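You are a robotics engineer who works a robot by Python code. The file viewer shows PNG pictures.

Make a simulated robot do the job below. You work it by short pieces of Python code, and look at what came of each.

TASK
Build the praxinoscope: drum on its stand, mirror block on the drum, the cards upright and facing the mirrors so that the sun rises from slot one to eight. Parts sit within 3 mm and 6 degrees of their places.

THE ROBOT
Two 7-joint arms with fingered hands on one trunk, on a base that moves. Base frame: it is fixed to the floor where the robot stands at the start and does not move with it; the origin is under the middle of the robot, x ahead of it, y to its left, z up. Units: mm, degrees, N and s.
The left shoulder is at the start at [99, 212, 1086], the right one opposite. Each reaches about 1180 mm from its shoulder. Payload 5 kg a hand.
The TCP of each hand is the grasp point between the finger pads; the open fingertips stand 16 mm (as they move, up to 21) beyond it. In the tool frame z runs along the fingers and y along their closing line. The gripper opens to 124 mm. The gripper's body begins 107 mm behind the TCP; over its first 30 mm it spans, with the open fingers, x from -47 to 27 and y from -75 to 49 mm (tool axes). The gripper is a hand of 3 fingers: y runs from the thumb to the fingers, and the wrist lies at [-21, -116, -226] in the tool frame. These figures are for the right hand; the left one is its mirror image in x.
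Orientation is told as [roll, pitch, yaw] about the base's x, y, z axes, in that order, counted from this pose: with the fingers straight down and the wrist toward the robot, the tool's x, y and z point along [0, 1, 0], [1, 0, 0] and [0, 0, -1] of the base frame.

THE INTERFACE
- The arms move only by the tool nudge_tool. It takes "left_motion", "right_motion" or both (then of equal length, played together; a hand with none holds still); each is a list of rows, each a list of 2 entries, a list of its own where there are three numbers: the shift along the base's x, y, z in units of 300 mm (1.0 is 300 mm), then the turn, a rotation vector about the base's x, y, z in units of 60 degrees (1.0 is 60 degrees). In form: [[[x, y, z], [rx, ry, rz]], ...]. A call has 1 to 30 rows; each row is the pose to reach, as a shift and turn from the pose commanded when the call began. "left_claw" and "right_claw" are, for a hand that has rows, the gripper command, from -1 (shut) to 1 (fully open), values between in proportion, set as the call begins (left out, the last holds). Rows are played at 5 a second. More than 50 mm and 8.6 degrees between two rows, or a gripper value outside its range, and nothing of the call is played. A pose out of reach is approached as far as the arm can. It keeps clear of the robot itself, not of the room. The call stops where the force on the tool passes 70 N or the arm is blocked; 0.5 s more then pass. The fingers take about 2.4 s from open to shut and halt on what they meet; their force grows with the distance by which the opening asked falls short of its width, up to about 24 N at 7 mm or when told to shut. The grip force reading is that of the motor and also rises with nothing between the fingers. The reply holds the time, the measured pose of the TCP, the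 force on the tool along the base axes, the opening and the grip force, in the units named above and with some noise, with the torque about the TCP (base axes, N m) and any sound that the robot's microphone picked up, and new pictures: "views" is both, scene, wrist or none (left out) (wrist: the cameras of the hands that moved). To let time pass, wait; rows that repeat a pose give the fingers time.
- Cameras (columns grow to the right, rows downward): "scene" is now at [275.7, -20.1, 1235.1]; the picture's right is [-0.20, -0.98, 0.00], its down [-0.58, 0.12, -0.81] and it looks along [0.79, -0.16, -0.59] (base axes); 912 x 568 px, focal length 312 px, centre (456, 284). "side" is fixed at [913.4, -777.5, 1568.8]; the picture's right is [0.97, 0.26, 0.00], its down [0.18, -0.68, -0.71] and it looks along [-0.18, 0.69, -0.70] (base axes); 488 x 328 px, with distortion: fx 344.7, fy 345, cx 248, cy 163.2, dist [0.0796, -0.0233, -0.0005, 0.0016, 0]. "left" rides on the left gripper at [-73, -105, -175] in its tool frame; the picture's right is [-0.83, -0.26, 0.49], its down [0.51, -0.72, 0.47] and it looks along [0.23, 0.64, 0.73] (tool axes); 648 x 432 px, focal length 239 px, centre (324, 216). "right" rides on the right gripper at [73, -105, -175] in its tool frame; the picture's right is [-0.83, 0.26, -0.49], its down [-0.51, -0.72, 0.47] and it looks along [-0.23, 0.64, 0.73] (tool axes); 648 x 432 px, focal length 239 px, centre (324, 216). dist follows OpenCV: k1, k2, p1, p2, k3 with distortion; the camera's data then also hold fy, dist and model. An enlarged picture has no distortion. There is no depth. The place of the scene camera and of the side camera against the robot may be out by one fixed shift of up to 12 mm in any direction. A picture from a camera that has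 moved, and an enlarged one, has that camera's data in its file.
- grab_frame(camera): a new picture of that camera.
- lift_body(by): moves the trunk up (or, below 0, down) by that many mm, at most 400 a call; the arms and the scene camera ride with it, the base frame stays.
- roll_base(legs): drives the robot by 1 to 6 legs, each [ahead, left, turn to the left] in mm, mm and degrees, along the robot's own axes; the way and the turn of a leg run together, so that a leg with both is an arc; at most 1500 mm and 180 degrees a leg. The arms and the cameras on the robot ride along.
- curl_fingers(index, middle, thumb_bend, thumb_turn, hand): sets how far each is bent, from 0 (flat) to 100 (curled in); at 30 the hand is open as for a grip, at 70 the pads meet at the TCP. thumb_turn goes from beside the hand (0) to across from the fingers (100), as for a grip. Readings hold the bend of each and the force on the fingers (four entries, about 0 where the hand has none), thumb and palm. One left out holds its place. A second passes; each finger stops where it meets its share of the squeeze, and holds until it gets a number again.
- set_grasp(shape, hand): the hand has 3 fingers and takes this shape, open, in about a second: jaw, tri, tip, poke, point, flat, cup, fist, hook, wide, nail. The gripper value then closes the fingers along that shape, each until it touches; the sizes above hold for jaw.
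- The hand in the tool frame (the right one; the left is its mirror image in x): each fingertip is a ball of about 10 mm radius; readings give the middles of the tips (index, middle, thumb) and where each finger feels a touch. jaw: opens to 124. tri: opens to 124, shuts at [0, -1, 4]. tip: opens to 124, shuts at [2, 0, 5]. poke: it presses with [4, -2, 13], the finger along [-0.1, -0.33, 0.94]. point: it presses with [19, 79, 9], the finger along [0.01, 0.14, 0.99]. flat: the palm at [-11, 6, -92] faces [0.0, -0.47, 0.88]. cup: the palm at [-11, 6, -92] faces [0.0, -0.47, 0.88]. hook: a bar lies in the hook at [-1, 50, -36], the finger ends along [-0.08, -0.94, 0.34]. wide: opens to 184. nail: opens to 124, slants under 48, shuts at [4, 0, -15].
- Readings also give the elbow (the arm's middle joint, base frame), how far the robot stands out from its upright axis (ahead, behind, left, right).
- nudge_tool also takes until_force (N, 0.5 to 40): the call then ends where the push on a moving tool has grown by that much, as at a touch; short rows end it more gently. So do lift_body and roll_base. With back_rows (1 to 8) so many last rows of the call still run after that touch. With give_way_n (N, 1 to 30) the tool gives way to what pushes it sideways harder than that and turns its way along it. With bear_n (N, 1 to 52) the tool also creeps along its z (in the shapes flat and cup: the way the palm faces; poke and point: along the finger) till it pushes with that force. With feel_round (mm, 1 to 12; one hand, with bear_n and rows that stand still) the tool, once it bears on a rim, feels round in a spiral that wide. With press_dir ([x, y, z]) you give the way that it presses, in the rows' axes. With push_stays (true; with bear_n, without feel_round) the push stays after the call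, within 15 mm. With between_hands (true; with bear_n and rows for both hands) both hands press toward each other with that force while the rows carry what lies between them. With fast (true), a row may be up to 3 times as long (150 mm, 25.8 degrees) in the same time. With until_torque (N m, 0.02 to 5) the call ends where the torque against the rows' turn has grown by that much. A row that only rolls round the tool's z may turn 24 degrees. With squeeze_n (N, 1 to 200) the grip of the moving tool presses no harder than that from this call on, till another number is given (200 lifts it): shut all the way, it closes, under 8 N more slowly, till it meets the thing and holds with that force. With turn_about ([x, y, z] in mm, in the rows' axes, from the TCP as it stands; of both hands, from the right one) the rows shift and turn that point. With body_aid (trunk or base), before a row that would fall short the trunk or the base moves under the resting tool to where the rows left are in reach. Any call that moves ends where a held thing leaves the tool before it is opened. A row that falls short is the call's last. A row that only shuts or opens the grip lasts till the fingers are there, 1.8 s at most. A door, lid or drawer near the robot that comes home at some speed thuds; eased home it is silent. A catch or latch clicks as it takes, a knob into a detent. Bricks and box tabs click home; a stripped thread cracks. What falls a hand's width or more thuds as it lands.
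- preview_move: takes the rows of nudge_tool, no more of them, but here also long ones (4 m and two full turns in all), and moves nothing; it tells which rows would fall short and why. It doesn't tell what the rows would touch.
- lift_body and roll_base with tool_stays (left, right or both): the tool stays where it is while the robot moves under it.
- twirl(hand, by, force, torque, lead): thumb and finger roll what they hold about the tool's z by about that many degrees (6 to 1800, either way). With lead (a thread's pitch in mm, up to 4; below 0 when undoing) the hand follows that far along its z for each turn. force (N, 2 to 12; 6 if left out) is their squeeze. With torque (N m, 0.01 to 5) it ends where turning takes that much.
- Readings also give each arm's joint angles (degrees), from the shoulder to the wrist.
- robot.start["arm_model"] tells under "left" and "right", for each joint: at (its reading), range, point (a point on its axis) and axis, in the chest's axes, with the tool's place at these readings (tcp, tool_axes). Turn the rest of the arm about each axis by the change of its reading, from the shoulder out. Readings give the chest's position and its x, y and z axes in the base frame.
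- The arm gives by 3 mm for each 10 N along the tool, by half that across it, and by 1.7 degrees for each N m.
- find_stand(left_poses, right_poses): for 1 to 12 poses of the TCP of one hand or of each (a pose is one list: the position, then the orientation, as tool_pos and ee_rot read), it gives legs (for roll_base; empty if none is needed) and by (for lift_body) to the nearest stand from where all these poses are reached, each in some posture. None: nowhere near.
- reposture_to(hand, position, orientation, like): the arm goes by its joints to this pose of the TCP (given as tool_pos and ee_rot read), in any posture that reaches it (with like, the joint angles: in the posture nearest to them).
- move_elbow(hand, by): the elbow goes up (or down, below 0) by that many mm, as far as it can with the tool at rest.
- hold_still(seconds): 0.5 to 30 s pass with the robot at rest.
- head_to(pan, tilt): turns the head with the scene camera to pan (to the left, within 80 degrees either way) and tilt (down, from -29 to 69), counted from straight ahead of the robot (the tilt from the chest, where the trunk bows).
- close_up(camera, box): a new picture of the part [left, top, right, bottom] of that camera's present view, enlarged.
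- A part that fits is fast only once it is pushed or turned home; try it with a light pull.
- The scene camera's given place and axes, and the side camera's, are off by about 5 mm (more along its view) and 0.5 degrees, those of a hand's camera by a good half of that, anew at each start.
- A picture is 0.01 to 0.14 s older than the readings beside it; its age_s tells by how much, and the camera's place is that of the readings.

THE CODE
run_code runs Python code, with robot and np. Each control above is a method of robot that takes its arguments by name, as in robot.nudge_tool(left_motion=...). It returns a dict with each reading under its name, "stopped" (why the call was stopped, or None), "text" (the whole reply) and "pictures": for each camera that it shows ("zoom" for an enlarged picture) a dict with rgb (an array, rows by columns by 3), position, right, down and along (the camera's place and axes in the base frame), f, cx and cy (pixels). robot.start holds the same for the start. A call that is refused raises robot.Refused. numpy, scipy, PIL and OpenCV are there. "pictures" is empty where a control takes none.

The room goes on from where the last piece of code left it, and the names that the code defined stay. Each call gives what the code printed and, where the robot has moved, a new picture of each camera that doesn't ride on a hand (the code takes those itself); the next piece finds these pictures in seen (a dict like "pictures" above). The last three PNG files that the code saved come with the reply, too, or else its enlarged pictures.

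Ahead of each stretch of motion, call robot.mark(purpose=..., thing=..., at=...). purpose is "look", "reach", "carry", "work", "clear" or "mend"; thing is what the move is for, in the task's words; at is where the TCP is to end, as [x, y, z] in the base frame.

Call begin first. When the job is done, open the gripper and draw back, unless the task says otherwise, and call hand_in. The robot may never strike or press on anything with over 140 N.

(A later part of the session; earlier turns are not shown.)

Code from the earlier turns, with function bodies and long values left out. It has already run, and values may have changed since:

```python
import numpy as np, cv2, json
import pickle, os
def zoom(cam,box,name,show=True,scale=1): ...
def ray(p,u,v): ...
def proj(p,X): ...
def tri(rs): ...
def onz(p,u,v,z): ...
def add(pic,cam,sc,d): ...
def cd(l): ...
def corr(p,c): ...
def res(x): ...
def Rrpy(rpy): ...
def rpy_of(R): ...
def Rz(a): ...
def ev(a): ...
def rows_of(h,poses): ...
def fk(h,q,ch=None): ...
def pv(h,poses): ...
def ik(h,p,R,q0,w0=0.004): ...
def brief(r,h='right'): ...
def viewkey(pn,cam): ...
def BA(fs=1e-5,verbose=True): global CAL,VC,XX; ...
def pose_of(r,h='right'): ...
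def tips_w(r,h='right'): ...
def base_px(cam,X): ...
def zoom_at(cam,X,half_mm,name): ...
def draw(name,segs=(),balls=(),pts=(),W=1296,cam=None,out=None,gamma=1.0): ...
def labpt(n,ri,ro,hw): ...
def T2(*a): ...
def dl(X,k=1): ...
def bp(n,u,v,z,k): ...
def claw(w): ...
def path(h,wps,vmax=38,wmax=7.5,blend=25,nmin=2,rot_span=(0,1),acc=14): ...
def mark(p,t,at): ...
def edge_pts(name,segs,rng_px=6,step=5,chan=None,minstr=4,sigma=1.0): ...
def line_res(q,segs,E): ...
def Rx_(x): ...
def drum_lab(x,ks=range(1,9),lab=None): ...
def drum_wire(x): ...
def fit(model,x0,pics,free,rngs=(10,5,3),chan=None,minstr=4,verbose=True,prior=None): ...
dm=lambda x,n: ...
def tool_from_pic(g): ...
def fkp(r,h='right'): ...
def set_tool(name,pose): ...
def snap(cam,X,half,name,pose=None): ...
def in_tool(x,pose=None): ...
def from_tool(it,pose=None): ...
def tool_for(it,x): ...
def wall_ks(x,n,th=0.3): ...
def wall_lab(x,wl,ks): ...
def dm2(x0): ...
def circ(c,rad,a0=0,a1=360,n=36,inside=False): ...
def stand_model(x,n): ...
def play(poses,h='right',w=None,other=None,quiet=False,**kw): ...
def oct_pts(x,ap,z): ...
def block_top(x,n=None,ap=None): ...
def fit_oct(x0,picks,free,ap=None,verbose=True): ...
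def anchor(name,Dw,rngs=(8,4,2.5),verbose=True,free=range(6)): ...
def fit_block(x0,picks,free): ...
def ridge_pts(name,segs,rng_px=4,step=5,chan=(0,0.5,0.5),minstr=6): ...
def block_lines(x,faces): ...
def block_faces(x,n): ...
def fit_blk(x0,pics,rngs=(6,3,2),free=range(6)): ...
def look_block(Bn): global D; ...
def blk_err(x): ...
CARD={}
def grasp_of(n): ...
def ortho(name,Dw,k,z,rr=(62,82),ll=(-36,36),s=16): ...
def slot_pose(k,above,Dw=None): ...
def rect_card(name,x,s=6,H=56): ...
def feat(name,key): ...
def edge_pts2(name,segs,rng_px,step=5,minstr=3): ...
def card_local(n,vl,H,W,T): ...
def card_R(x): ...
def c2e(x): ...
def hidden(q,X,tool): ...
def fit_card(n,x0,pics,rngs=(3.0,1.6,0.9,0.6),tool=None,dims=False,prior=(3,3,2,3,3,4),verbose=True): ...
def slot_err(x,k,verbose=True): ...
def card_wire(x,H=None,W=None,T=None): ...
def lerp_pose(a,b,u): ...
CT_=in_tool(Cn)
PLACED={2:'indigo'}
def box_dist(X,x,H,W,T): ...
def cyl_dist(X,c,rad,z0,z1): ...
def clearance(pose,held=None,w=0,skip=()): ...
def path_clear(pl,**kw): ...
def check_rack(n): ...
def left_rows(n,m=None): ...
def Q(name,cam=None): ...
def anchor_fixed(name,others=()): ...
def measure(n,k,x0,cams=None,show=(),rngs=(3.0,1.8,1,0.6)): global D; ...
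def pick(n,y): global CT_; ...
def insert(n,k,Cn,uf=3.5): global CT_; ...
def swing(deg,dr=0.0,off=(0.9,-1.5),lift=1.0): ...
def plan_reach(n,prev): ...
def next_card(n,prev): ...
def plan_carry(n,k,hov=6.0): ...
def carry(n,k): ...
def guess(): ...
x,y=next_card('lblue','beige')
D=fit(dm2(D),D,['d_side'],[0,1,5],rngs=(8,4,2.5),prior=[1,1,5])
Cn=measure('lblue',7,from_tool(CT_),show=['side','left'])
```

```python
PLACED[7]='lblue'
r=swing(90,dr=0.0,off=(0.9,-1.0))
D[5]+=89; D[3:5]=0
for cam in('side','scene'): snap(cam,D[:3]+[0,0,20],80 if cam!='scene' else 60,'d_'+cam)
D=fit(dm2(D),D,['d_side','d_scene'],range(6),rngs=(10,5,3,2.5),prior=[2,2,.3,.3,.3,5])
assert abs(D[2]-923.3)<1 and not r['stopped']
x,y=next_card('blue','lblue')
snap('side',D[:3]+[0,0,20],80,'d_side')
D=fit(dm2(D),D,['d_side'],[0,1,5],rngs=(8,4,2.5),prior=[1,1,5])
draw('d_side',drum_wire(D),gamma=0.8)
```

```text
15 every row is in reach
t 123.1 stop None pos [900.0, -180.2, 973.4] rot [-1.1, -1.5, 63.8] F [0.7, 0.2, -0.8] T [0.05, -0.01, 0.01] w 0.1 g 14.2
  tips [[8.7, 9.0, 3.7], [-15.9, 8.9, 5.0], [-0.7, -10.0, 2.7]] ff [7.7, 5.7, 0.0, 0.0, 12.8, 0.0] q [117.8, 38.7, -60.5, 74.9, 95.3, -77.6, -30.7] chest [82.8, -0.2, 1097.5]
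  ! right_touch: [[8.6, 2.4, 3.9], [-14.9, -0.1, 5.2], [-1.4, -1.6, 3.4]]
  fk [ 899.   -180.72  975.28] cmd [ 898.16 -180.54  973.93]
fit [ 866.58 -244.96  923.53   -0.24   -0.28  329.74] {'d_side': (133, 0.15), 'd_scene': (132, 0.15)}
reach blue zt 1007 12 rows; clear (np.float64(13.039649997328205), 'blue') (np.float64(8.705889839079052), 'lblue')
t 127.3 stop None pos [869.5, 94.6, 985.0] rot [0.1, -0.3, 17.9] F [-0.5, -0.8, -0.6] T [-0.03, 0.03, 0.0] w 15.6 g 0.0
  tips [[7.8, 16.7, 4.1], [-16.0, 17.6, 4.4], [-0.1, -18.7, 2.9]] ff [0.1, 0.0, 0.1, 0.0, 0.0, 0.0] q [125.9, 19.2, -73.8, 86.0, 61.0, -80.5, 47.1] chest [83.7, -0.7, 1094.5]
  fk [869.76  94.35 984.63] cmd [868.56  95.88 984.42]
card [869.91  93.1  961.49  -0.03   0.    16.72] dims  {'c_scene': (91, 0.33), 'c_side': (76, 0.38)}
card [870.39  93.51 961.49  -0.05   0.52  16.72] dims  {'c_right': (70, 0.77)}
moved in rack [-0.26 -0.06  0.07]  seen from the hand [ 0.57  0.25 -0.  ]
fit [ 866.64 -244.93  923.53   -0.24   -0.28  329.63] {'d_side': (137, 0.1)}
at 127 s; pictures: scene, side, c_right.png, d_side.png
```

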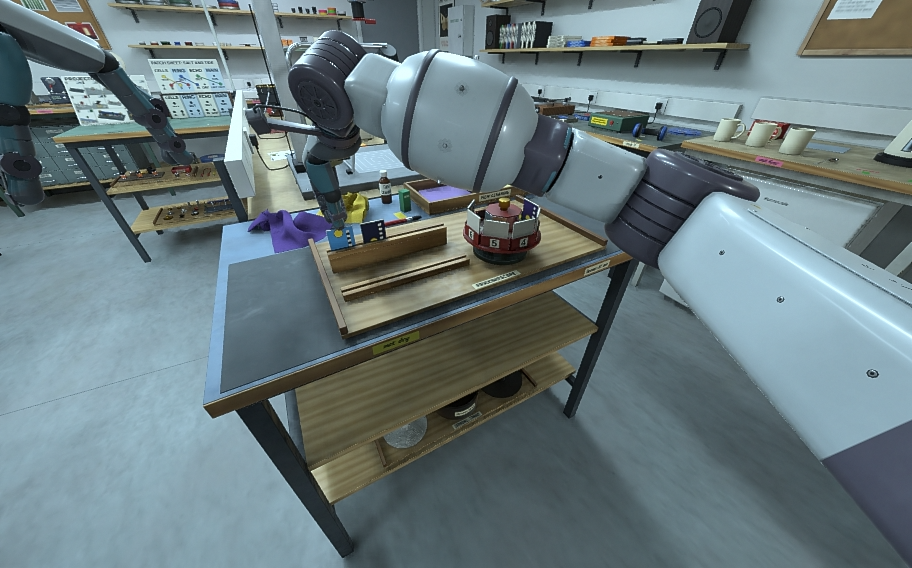

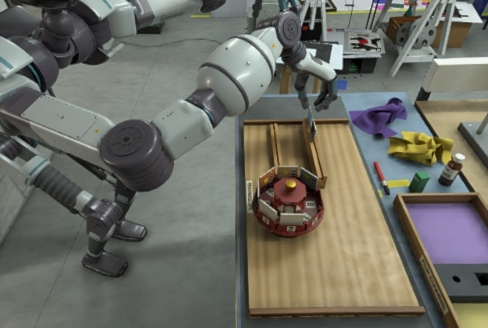

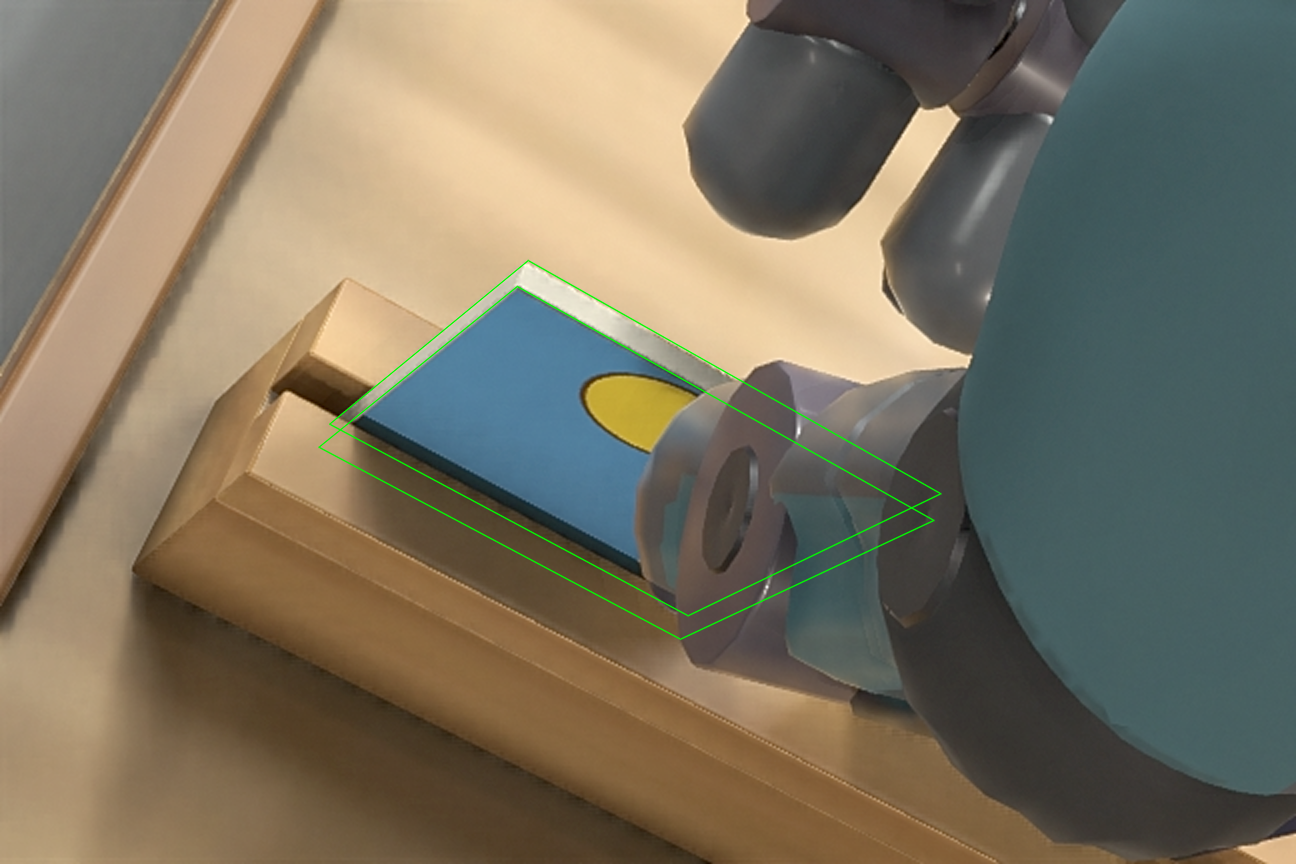

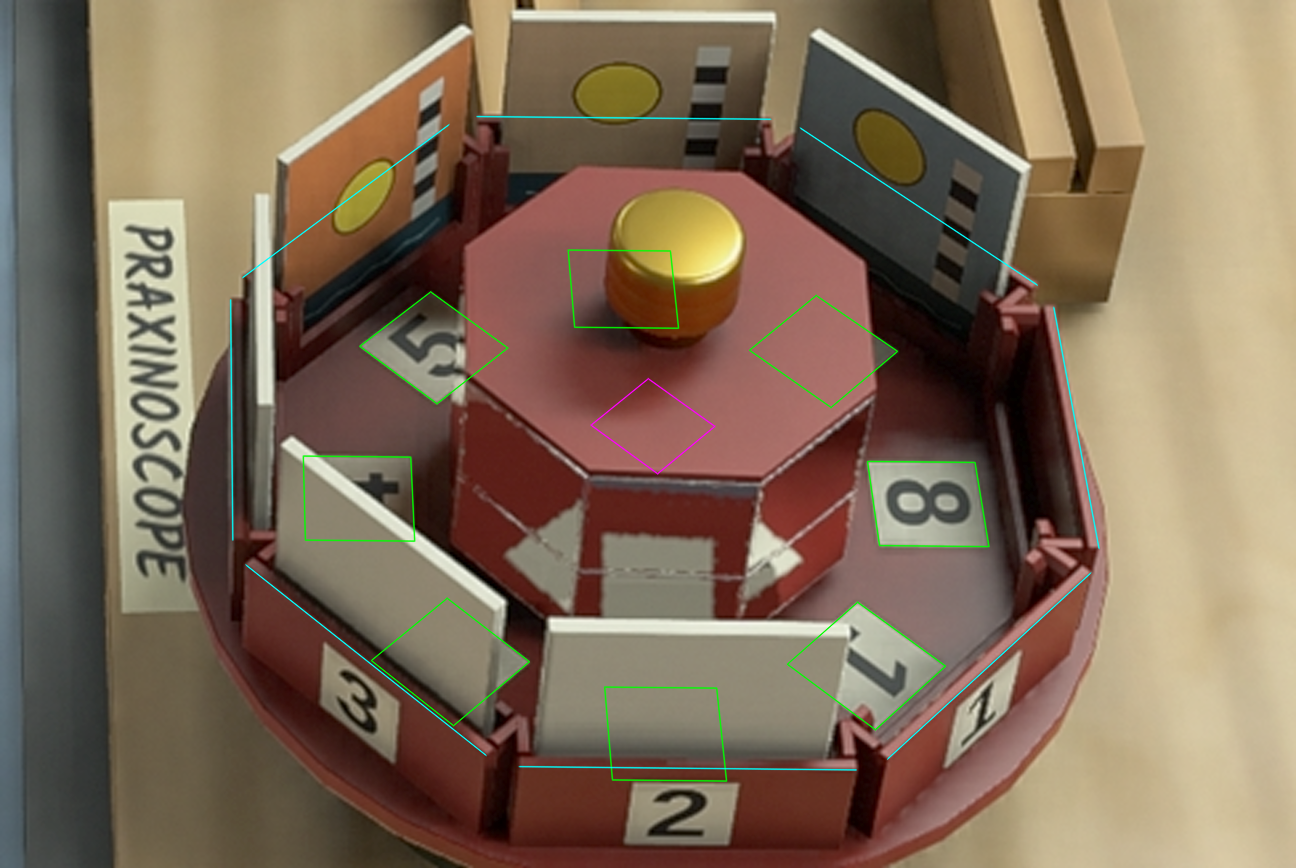

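```python
D[2]=923.35
r=pick('blue',y)
r=carry('blue',8)
Cn=measure('blue',8,guess(),show=['side','scene','left'])
```

```text
t 129.5 stop None pos [870.2, 94.4, 957.3] rot [0.0, -0.3, 18.1] F [0.0, -0.4, -0.7] T [0.02, -0.01, 0.03] w 0.1 g 13.9
  tips [[9.2, 8.3, 4.7], [-15.3, 8.3, 5.0], [0.1, -10.4, 3.0]] ff [6.3, 3.3, 0.1, 0.1, 9.7, 0.0] q [124.3, 19.6, -75.0, 86.8, 59.6, -78.8, 47.8] chest [83.9, -0.7, 1095.6]
  ! right_touch: [[9.4, 1.5, 4.8], [-15.4, 0.7, 4.0], [0.0, -2.0, 4.0]]
  fk [870.33  95.47 958.54] cmd [868.8   96.15 957.42]
carry blue zt 1050 out 0 17 rows; clear (np.float64(4.5), 'drum')
t 133.3 stop None pos [935.5, -223.2, 1005.1] rot [-0.2, -2.0, 15.0] F [-0.2, -0.6, -0.2] T [0.01, 0.01, 0.04] w 0.1 g 13.9
  tips [[8.3, 9.1, 4.5], [-15.7, 9.6, 4.4], [0.5, -8.7, 3.1]] ff [8.5, 4.6, 0.0, 0.0, 13.0, 0.0] q [123.2, 42.4, -67.5, 82.7, 69.5, -74.0, 23.3] chest [82.2, -0.0, 1095.5]
  ! right_touch: [[7.8, 2.5, 5.5], [-15.7, 1.1, 4.0], [0.2, -1.0, 3.5]]
  fk [ 934.27 -223.34 1003.37] cmd [ 933.84 -222.7  1004.41]
fit [ 866.53 -244.89  923.35   -0.25   -0.19  329.77] {'d_side': (134, 0.18), 'd_scene': (134, 0.15)}
fit [ 866.4  -244.34  923.35   -0.25   -0.19  329.77] {'d_left': (159, 0.24)}
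card [ 936.57 -224.85 1009.9    -0.24    0.83   13.8 ] dims  {'c_side': (85, 0.27), 'c_scene': (91, 0.18), 'c_left': (88, 0.28)}
slot 8: bottom (radial,lateral,height) [ 0.02  1.31 30.55] corners radial 0.44 -0.4 top [ 0.84  1.53 86.55] roll,lean,yaw [-0.24  0.83 -0.97]
at 133 s; pictures: scene, side, c_side.png, c_scene.png, c_left.png
```

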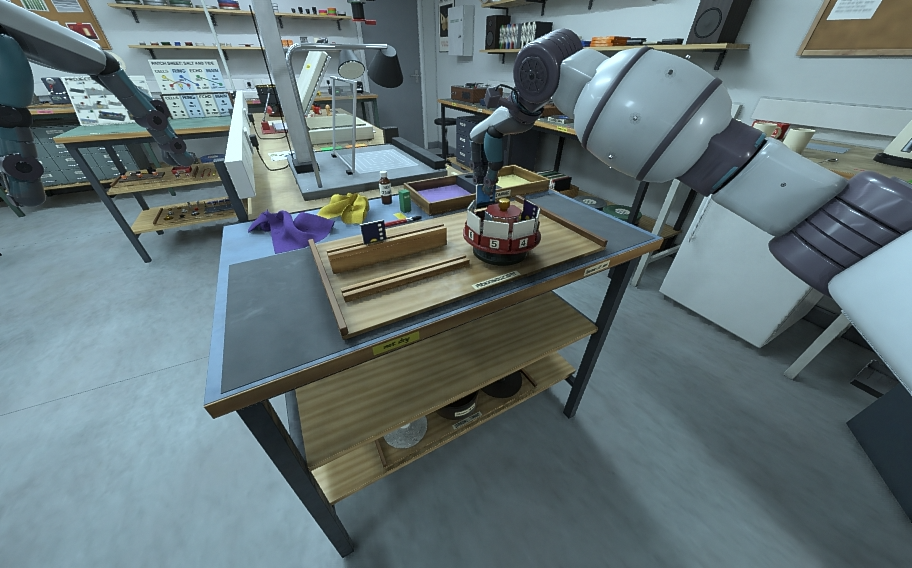

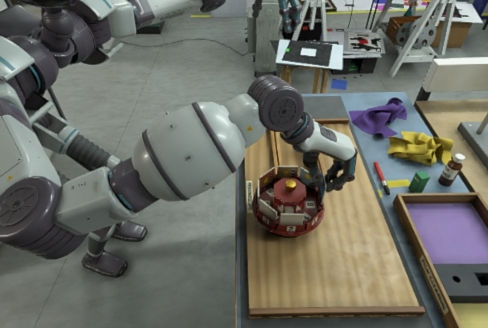

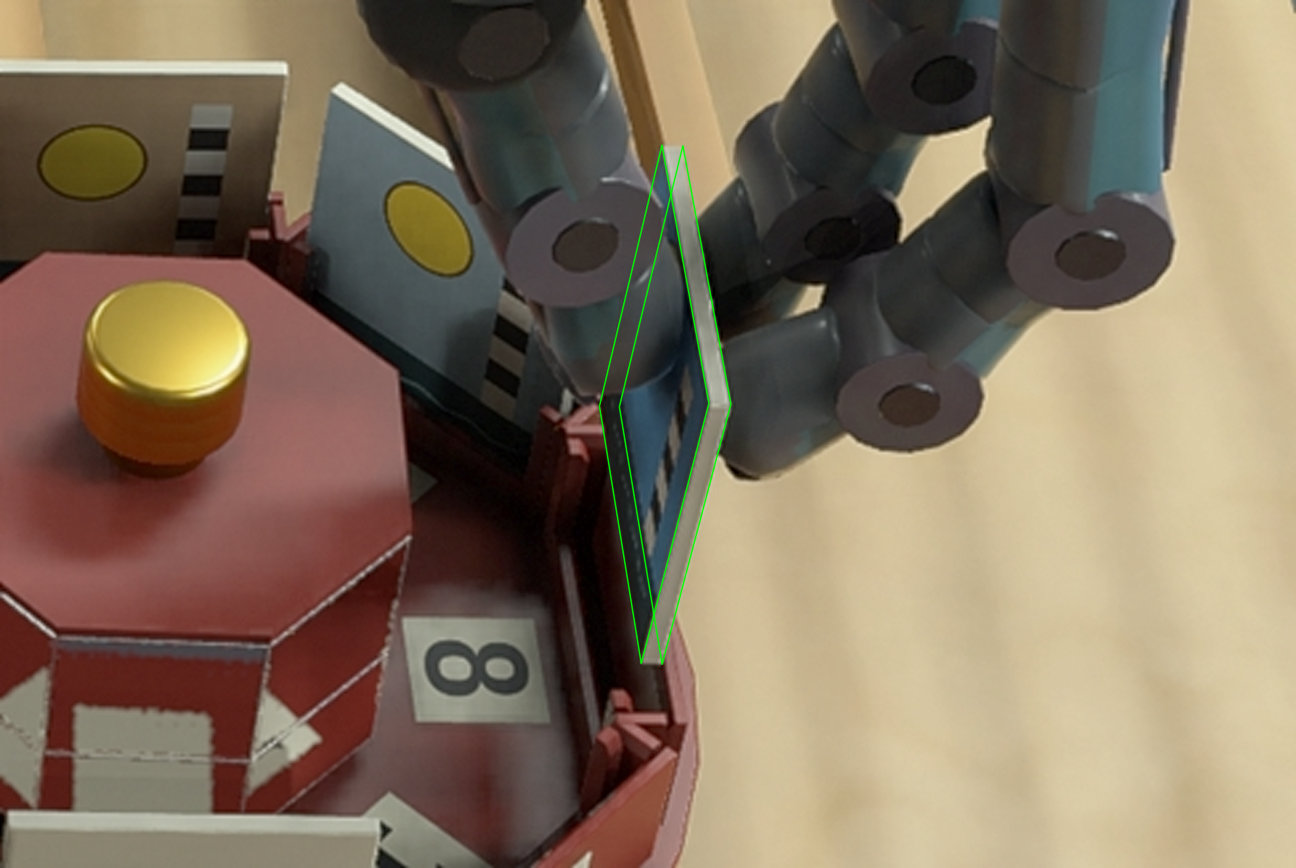

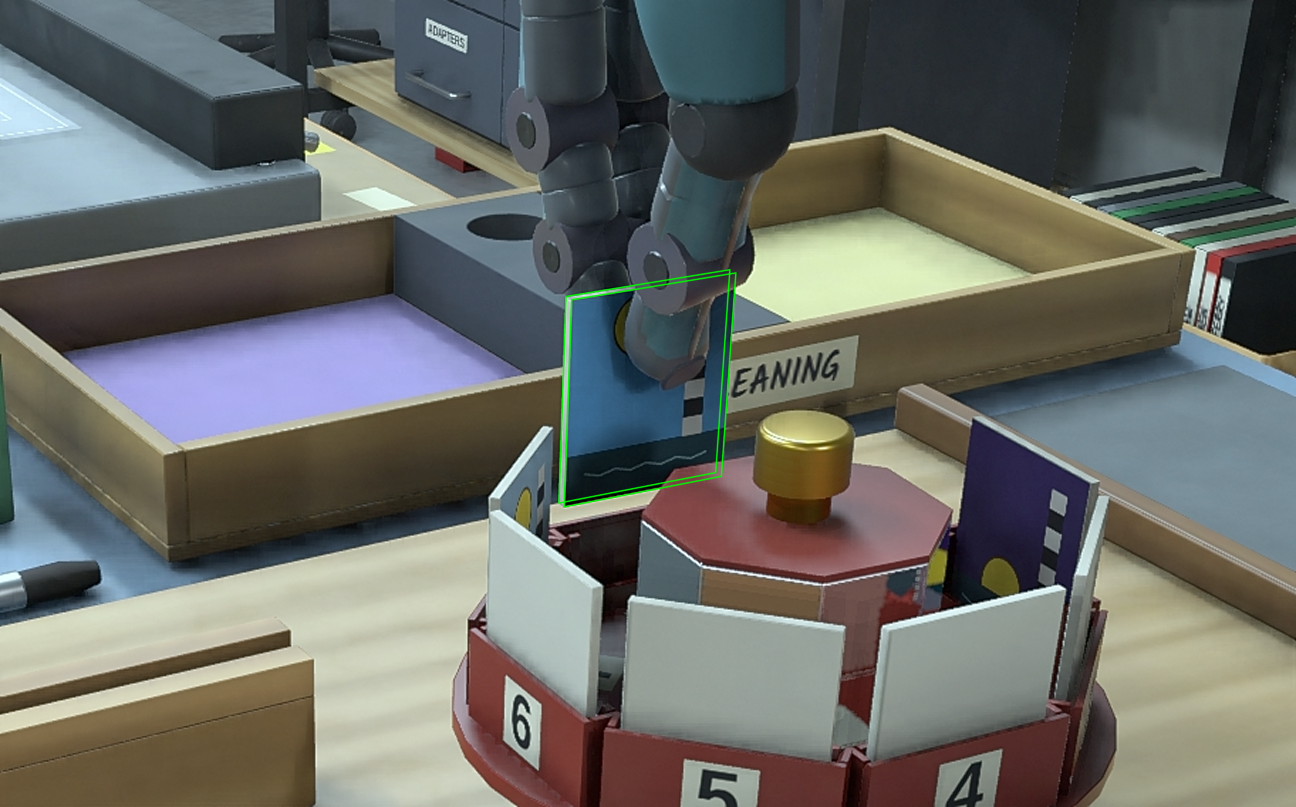

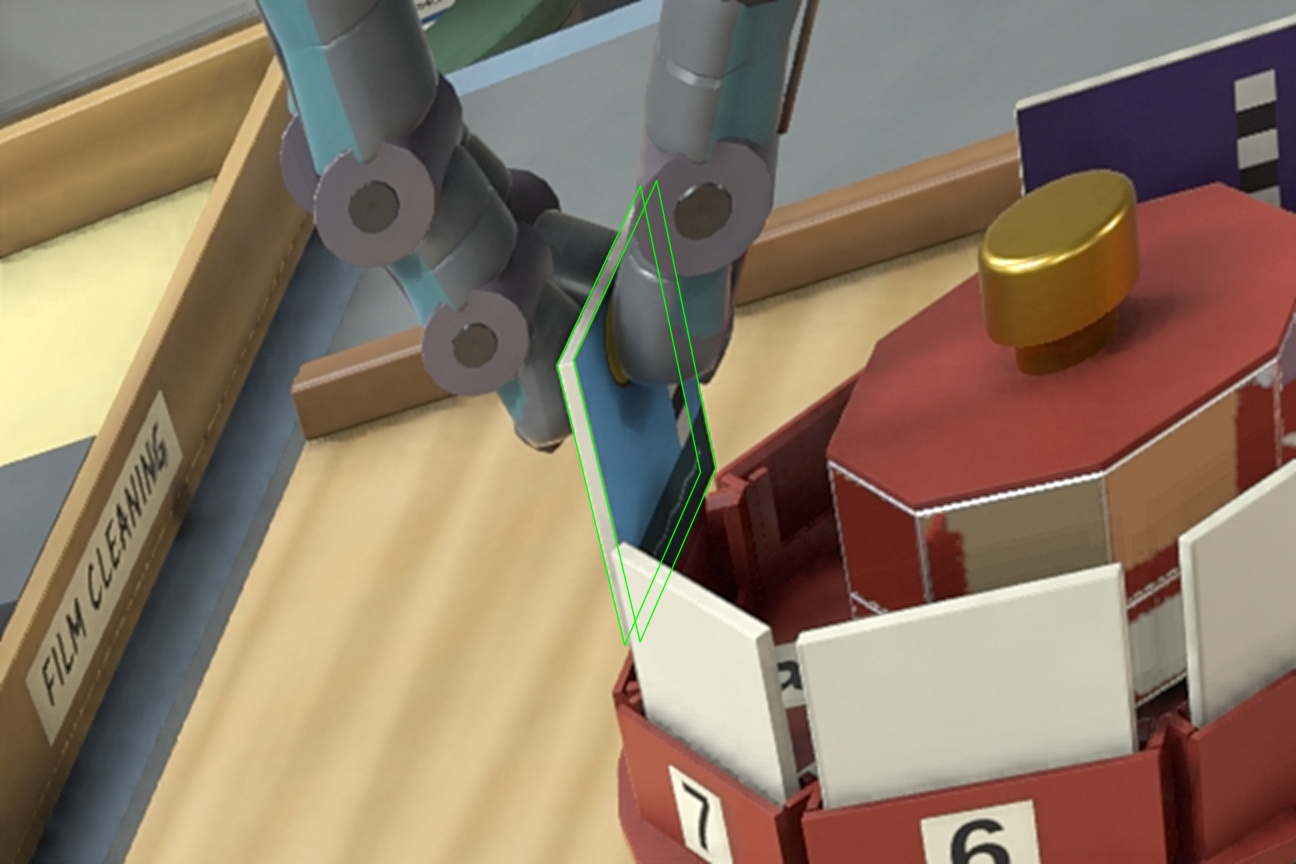

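```python
r=insert('blue',8,Cn)
Cn=measure('blue',8,from_tool(CT_),show=['side'])
os.replace('c_side.png','seat8.png')
e,a=slot_err(Cn,8,False)
if np.abs(e[:2]).max()<1.3 and e[2]<1.2 and np.abs(a).max()<2:
    PLACED[8]='blue'
    x,y=next_card('navy','blue')
    snap('side',D[:3]+[0,0,20],80,'d_side')
    D=fit(dm2(D),D,['d_side'],[0,1,5],rngs=(8,4,2.5),prior=[1,1,5])
    draw('d_side',drum_wire(D),gamma=0.8)
```

```text
t 135.7 stop None pos [934.5, -224.4, 972.8] rot [0.2, -2.8, 16.1] F [1.1, -0.6, 0.5] T [0.0, 0.01, -0.04] w 0.1 g 14.1
  tips [[8.3, 9.1, 4.5], [-15.7, 9.6, 4.4], [0.5, -8.7, 3.1]] ff [8.6, 4.5, 0.0, 0.0, 13.0, 0.0] q [121.6, 43.7, -68.6, 84.2, 69.3, -70.8, 23.2] chest [84.2, -1.0, 1093.9]
  ! right_touch: [[8.2, 2.1, 4.6], [-16.1, 1.5, 4.2], [-0.1, -0.8, 3.5]]
  fk [ 934.97 -225.36  974.6 ] cmd [ 933.46 -224.4   973.55]
fit [ 866.5  -244.85  923.35   -0.26   -0.14  329.75] {'d_side': (133, 0.17), 'd_scene': (122, 0.11)}
fit [ 866.32 -244.35  923.35   -0.26   -0.14  329.75] {'d_left': (154, 0.2)}
card [ 935.8  -226.35  979.07    0.02    0.03   14.78] dims  {'c_side': (83, 0.22), 'c_scene': (42, 0.12), 'c_left': (64, 0.36)}
slot 8: bottom (radial,lateral,height) [-0.3   0.26 -0.28] corners radial -0.31 -0.29 top [-0.27  0.24 55.72] roll,lean,yaw [0.02 0.03 0.03]
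reach navy zt 1007 11 rows; clear (np.float64(10.475825727573692), 'lblue') (np.float64(10.475825727573692), 'lblue')
t 139.5 stop None pos [888.9, 31.6, 985.5] rot [-0.2, 0.1, 17.6] F [-0.7, -0.5, 0.0] T [0.01, -0.01, -0.01] w 14.4 g 0.0
  tips [[7.9, 17.4, 4.8], [-16.2, 16.8, 3.1], [0.4, -18.0, 3.7]] ff [0.0, 0.0, 0.0, 0.0, 0.0, 0.0] q [125.2, 24.2, -72.6, 86.1, 62.6, -79.4, 42.3] chest [82.7, -0.8, 1093.9]
  fk [887.46  32.   984.66] cmd [887.32  32.39 984.83]
card [888.99  29.79 961.57  -0.17  -0.22  16.7 ] dims  {'c_scene': (109, 0.26), 'c_side': (76, 0.41)}
card [889.68  30.16 961.58  -0.15   0.01  17.89] dims  {'c_right': (61, 0.42)}
moved in rack [ 0.09  0.02 -0.26]  seen from the hand [0.76 0.15 0.01]
fit [ 866.6  -244.77  923.35   -0.26   -0.14  329.67] {'d_side': (136, 0.11)}
at 140 s; pictures: scene, side, seat8.png, c_right.png, d_side.png
```

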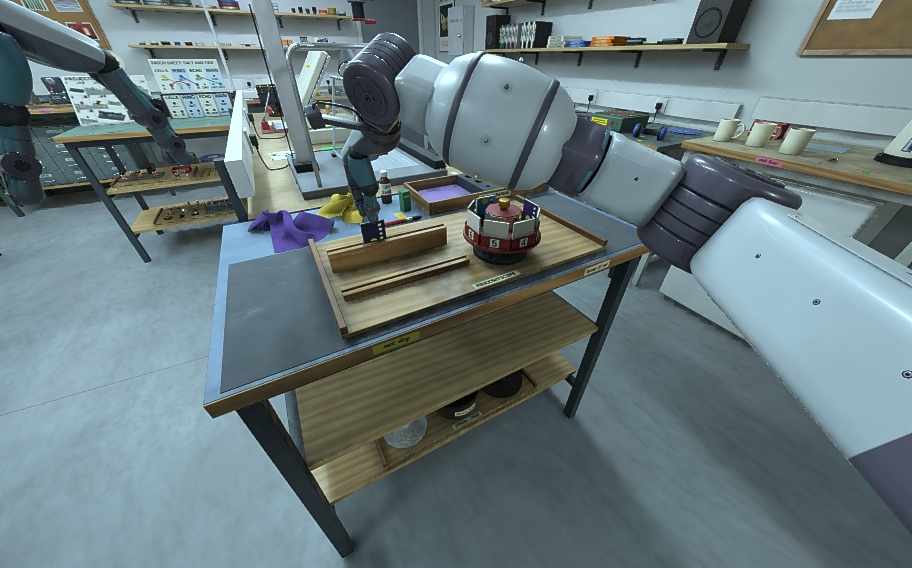

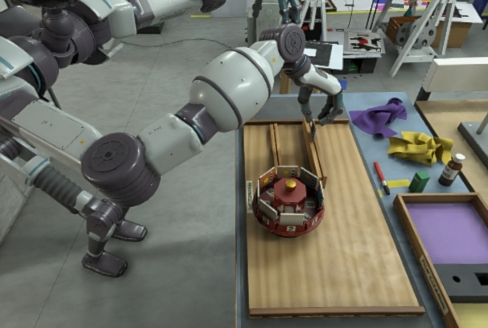

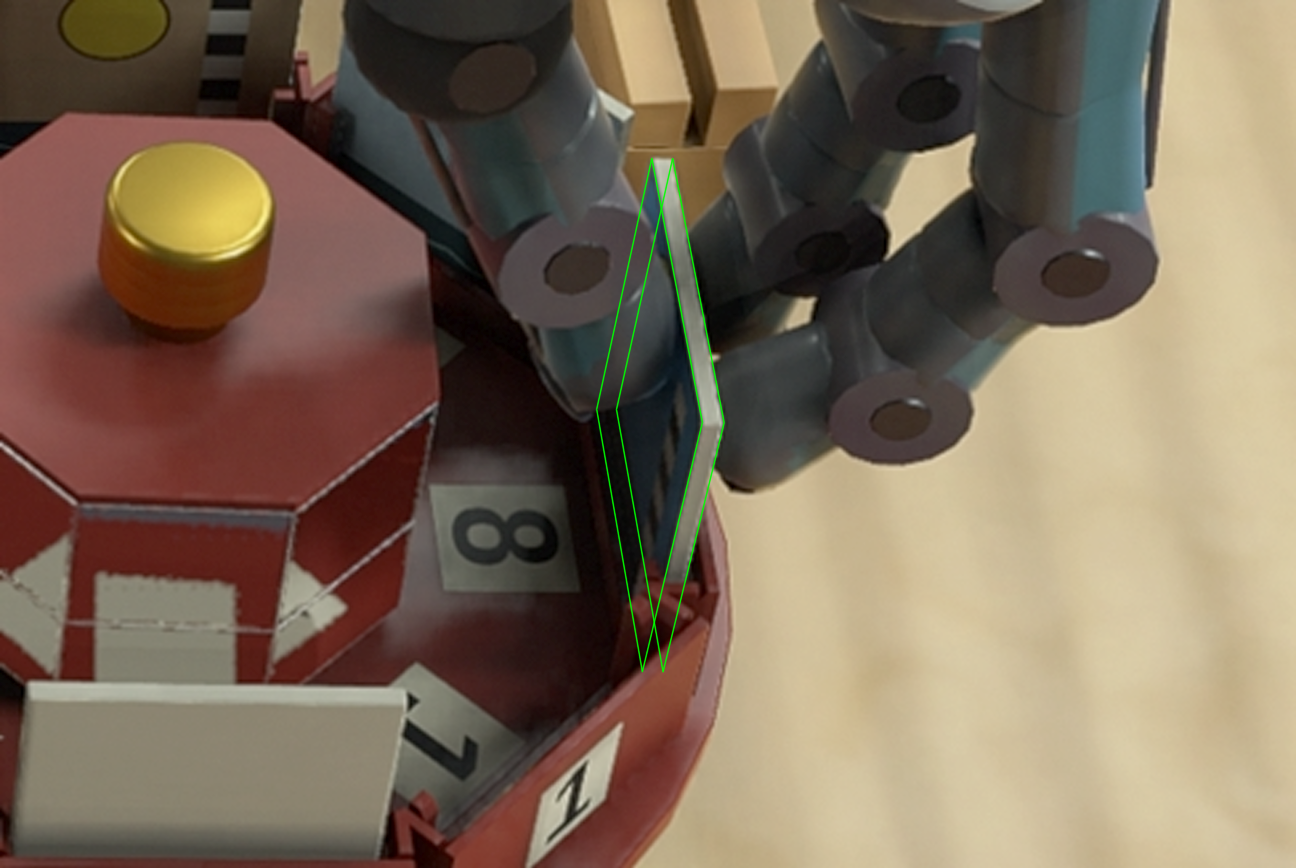

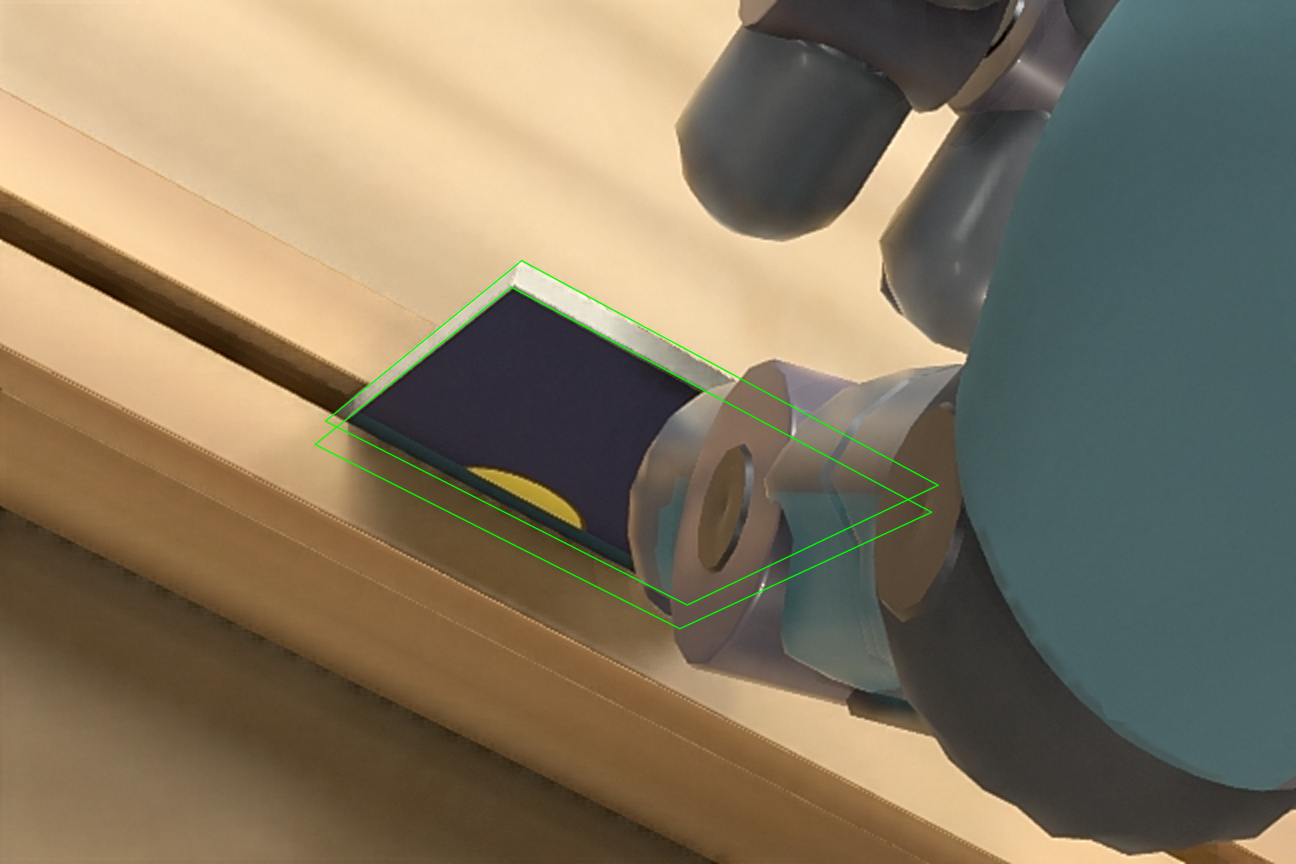

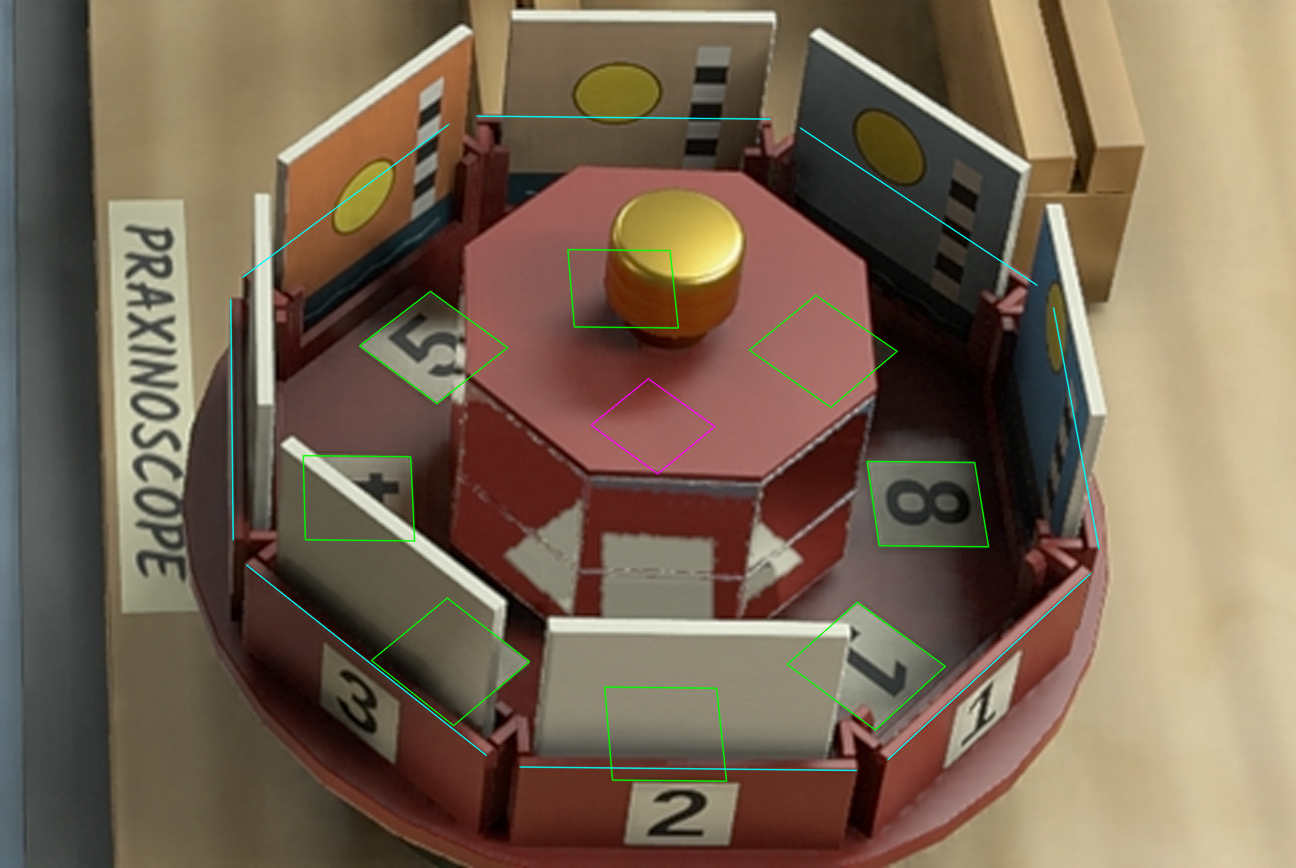

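```python
r=pick('navy',y)
r=carry('navy',1)
Cn=measure('navy',1,guess(),show=['side','scene','left'])
```

```text
t 142.2 stop None pos [888.9, 30.3, 957.2] rot [-0.1, 0.0, 17.6] F [-0.2, -0.2, -0.3] T [-0.02, 0.0, -0.03] w 0.9 g 14.4
  tips [[9.4, 8.2, 4.3], [-15.8, 8.8, 4.3], [-0.5, -10.2, 3.0]] ff [9.0, 2.9, 0.0, 0.1, 11.6, 0.1] q [124.0, 24.8, -74.0, 86.9, 61.6, -77.6, 43.2] chest [82.7, -0.4, 1093.4]
  ! right_touch: [[9.1, 1.1, 5.0], [-16.1, 0.4, 4.4], [-0.1, -2.3, 3.5]]
  fk [887.84  31.68 958.09] cmd [888.09  32.8  957.83]
carry navy zt 1050 out 0 16 rows; clear (np.float64(4.5), 'drum')
t 145.9 stop None pos [930.0, -276.0, 1004.4] rot [0.0, -2.0, -29.9] F [0.0, -0.5, -0.1] T [0.01, -0.02, -0.01] w 0.9 g 14.1
  tips [[9.4, 8.2, 4.3], [-15.8, 8.8, 4.3], [-0.5, -10.2, 3.0]] ff [8.1, 3.8, 0.1, 0.0, 11.8, 0.0] q [127.4, 41.3, -74.4, 85.0, 52.3, -92.9, 67.1] chest [83.5, -0.5, 1097.2]
  ! right_touch: [[7.7, 1.7, 4.3], [-16.0, 1.2, 3.9], [-0.3, -2.1, 3.0]]
  fk [ 929.96 -278.05 1005.08] cmd [ 928.64 -276.67 1004.41]
fit [ 866.55 -244.87  923.35   -0.24   -0.23  329.75] {'d_side': (114, 0.2), 'd_scene': (130, 0.12)}
fit [ 866.44 -244.31  923.35   -0.24   -0.23  329.75] {'d_left': (157, 0.25)}
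card [ 930.58 -279.17 1010.14   -0.21    1.56  -29.24] dims  {'c_side': (33, 0.35), 'c_scene': (68, 0.2), 'c_left': (101, 0.32)}
slot 1: bottom (radial,lateral,height) [-0.93  2.39 30.81] corners radial -1.37 -0.49 top [ 0.59  2.62 86.79] roll,lean,yaw [-0.21  1.56  1.01]
at 146 s; pictures: scene, side, c_side.png, c_scene.png, c_left.png
```

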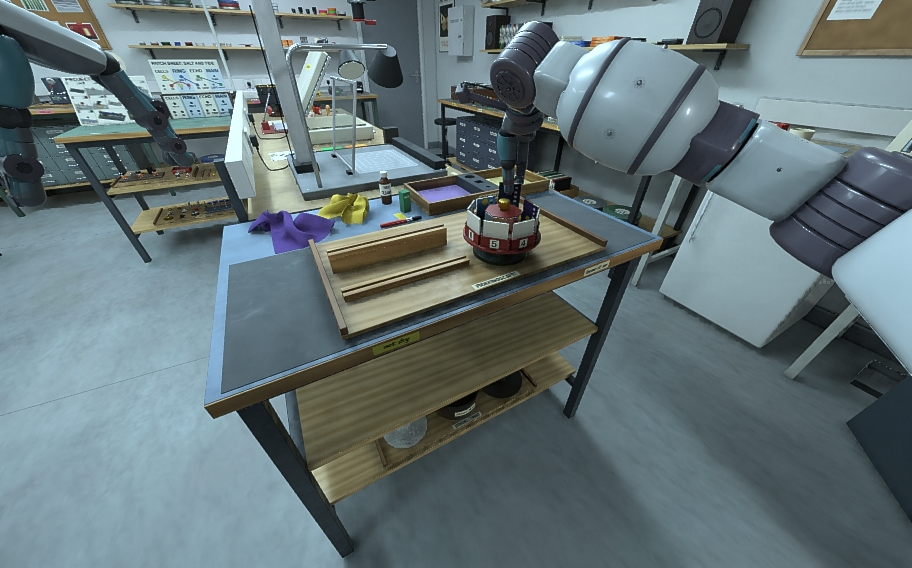

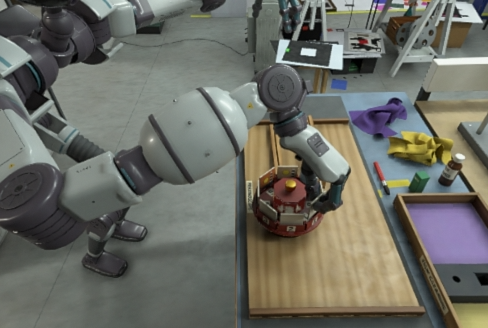

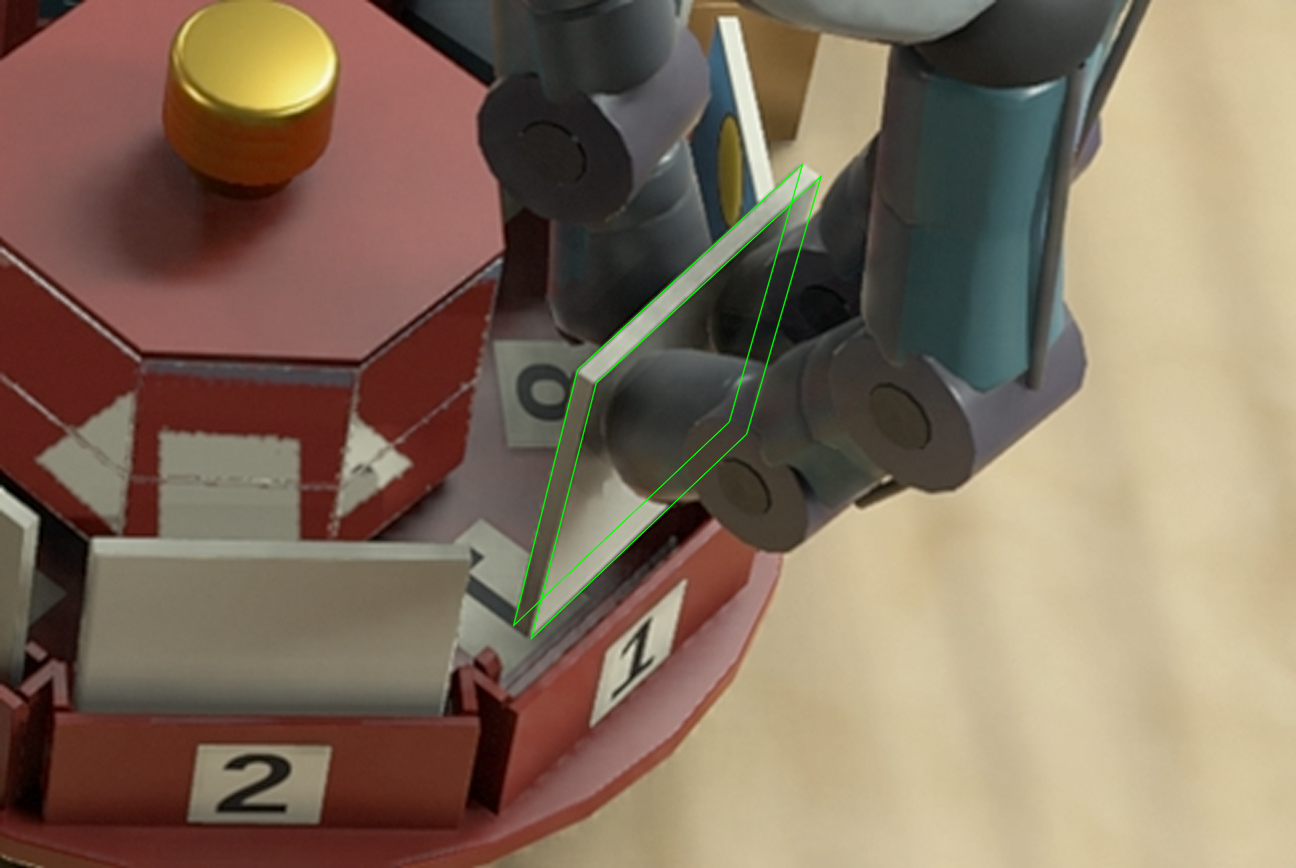

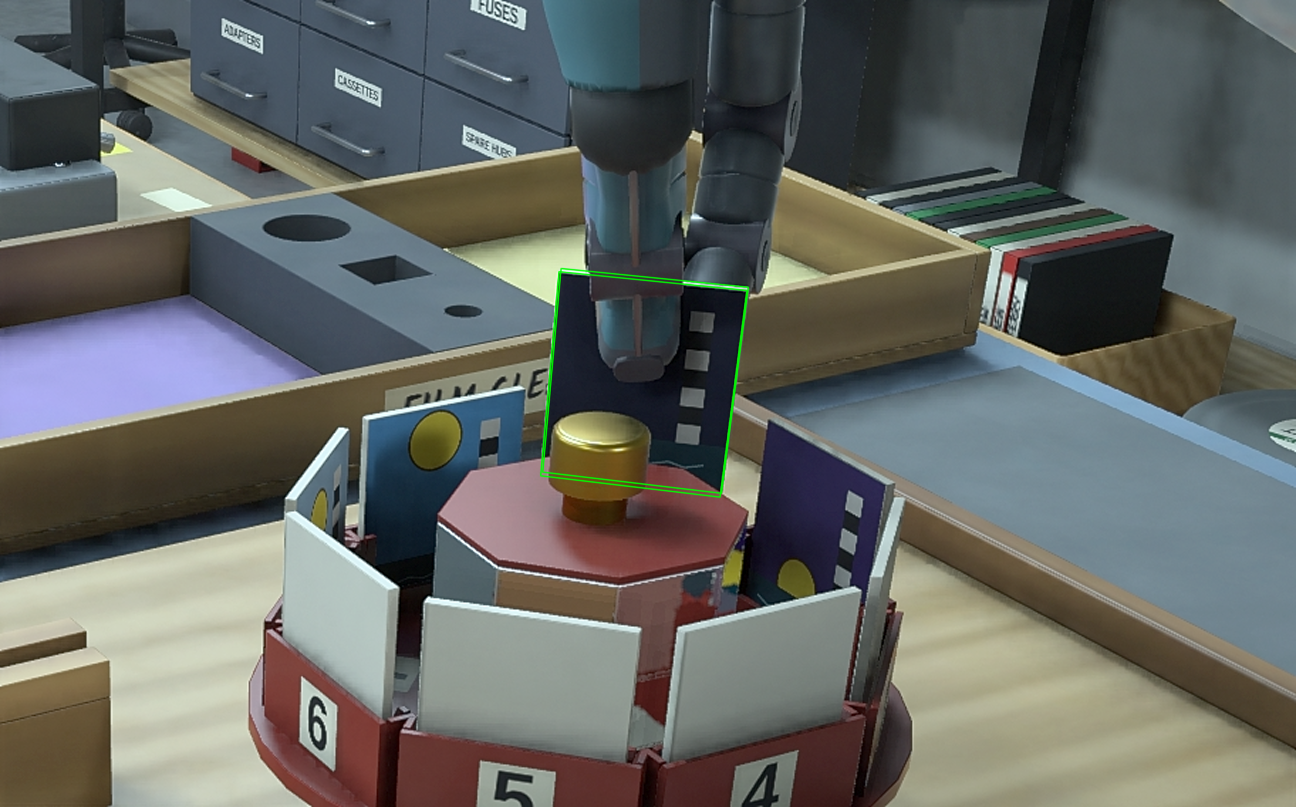

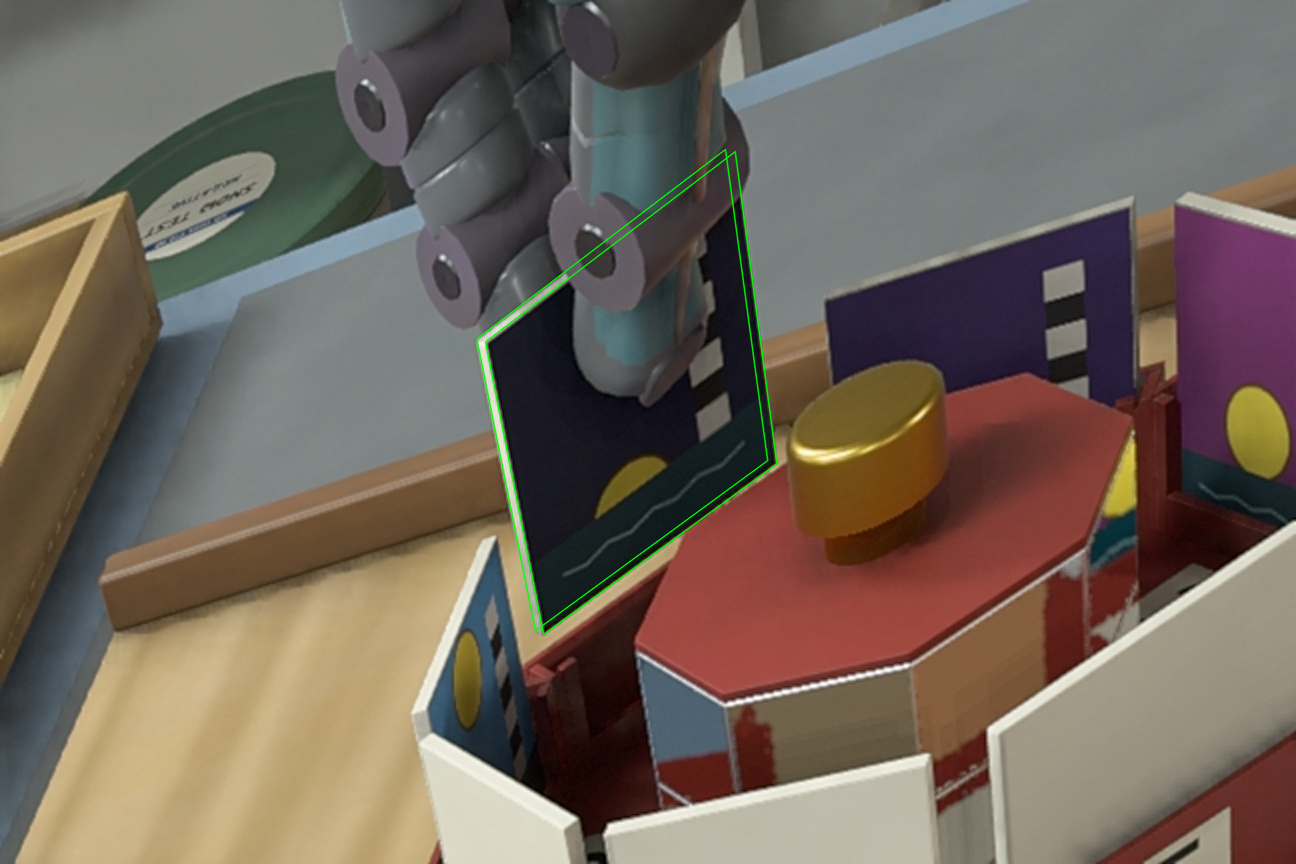

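```python
r=insert('navy',1,Cn)
Cn=measure('navy',1,from_tool(CT_),show=['side','left'])
```

```text
t 148.2 stop None pos [927.9, -279.1, 974.0] rot [0.5, -3.4, -30.9] F [0.9, 0.3, 1.3] T [-0.03, 0.01, 0.0] w 0.0 g 13.6
  tips [[9.4, 8.2, 4.3], [-14.9, 9.2, 4.0], [-0.5, -10.2, 3.0]] ff [8.4, 4.0, 0.1, 0.0, 12.1, 0.1] q [124.7, 42.3, -74.7, 87.5, 49.4, -91.5, 70.3] chest [83.3, -0.5, 1097.3]
  ! right_touch: [[7.8, 1.0, 5.2], [-15.3, 0.3, 4.0], [0.0, -1.5, 4.2]]
  fk [ 928.29 -278.36  973.73] cmd [ 927.   -278.67  973.25]
fit [ 866.45 -244.79  923.35   -0.1     0.23  329.8 ] {'d_side': (91, 0.17), 'd_scene': (127, 0.12)}
fit [ 866.24 -244.2   923.35   -0.1     0.23  329.8 ] {'d_left': (152, 0.19)}
card [ 928.39 -280.33  978.3    -0.39   -2.24  -30.06] dims  {'c_side': (25, 0.14), 'c_scene': (29, 0.14), 'c_left': (36, 0.14)}
slot 1: bottom (radial,lateral,height) [ 1.59  0.07 -1.01] corners radial 1.54 1.65 top [-0.59  0.45 54.95] roll,lean,yaw [-0.39 -2.24  0.15]
at 148 s; pictures: scene, side, c_side.png, c_left.png
```

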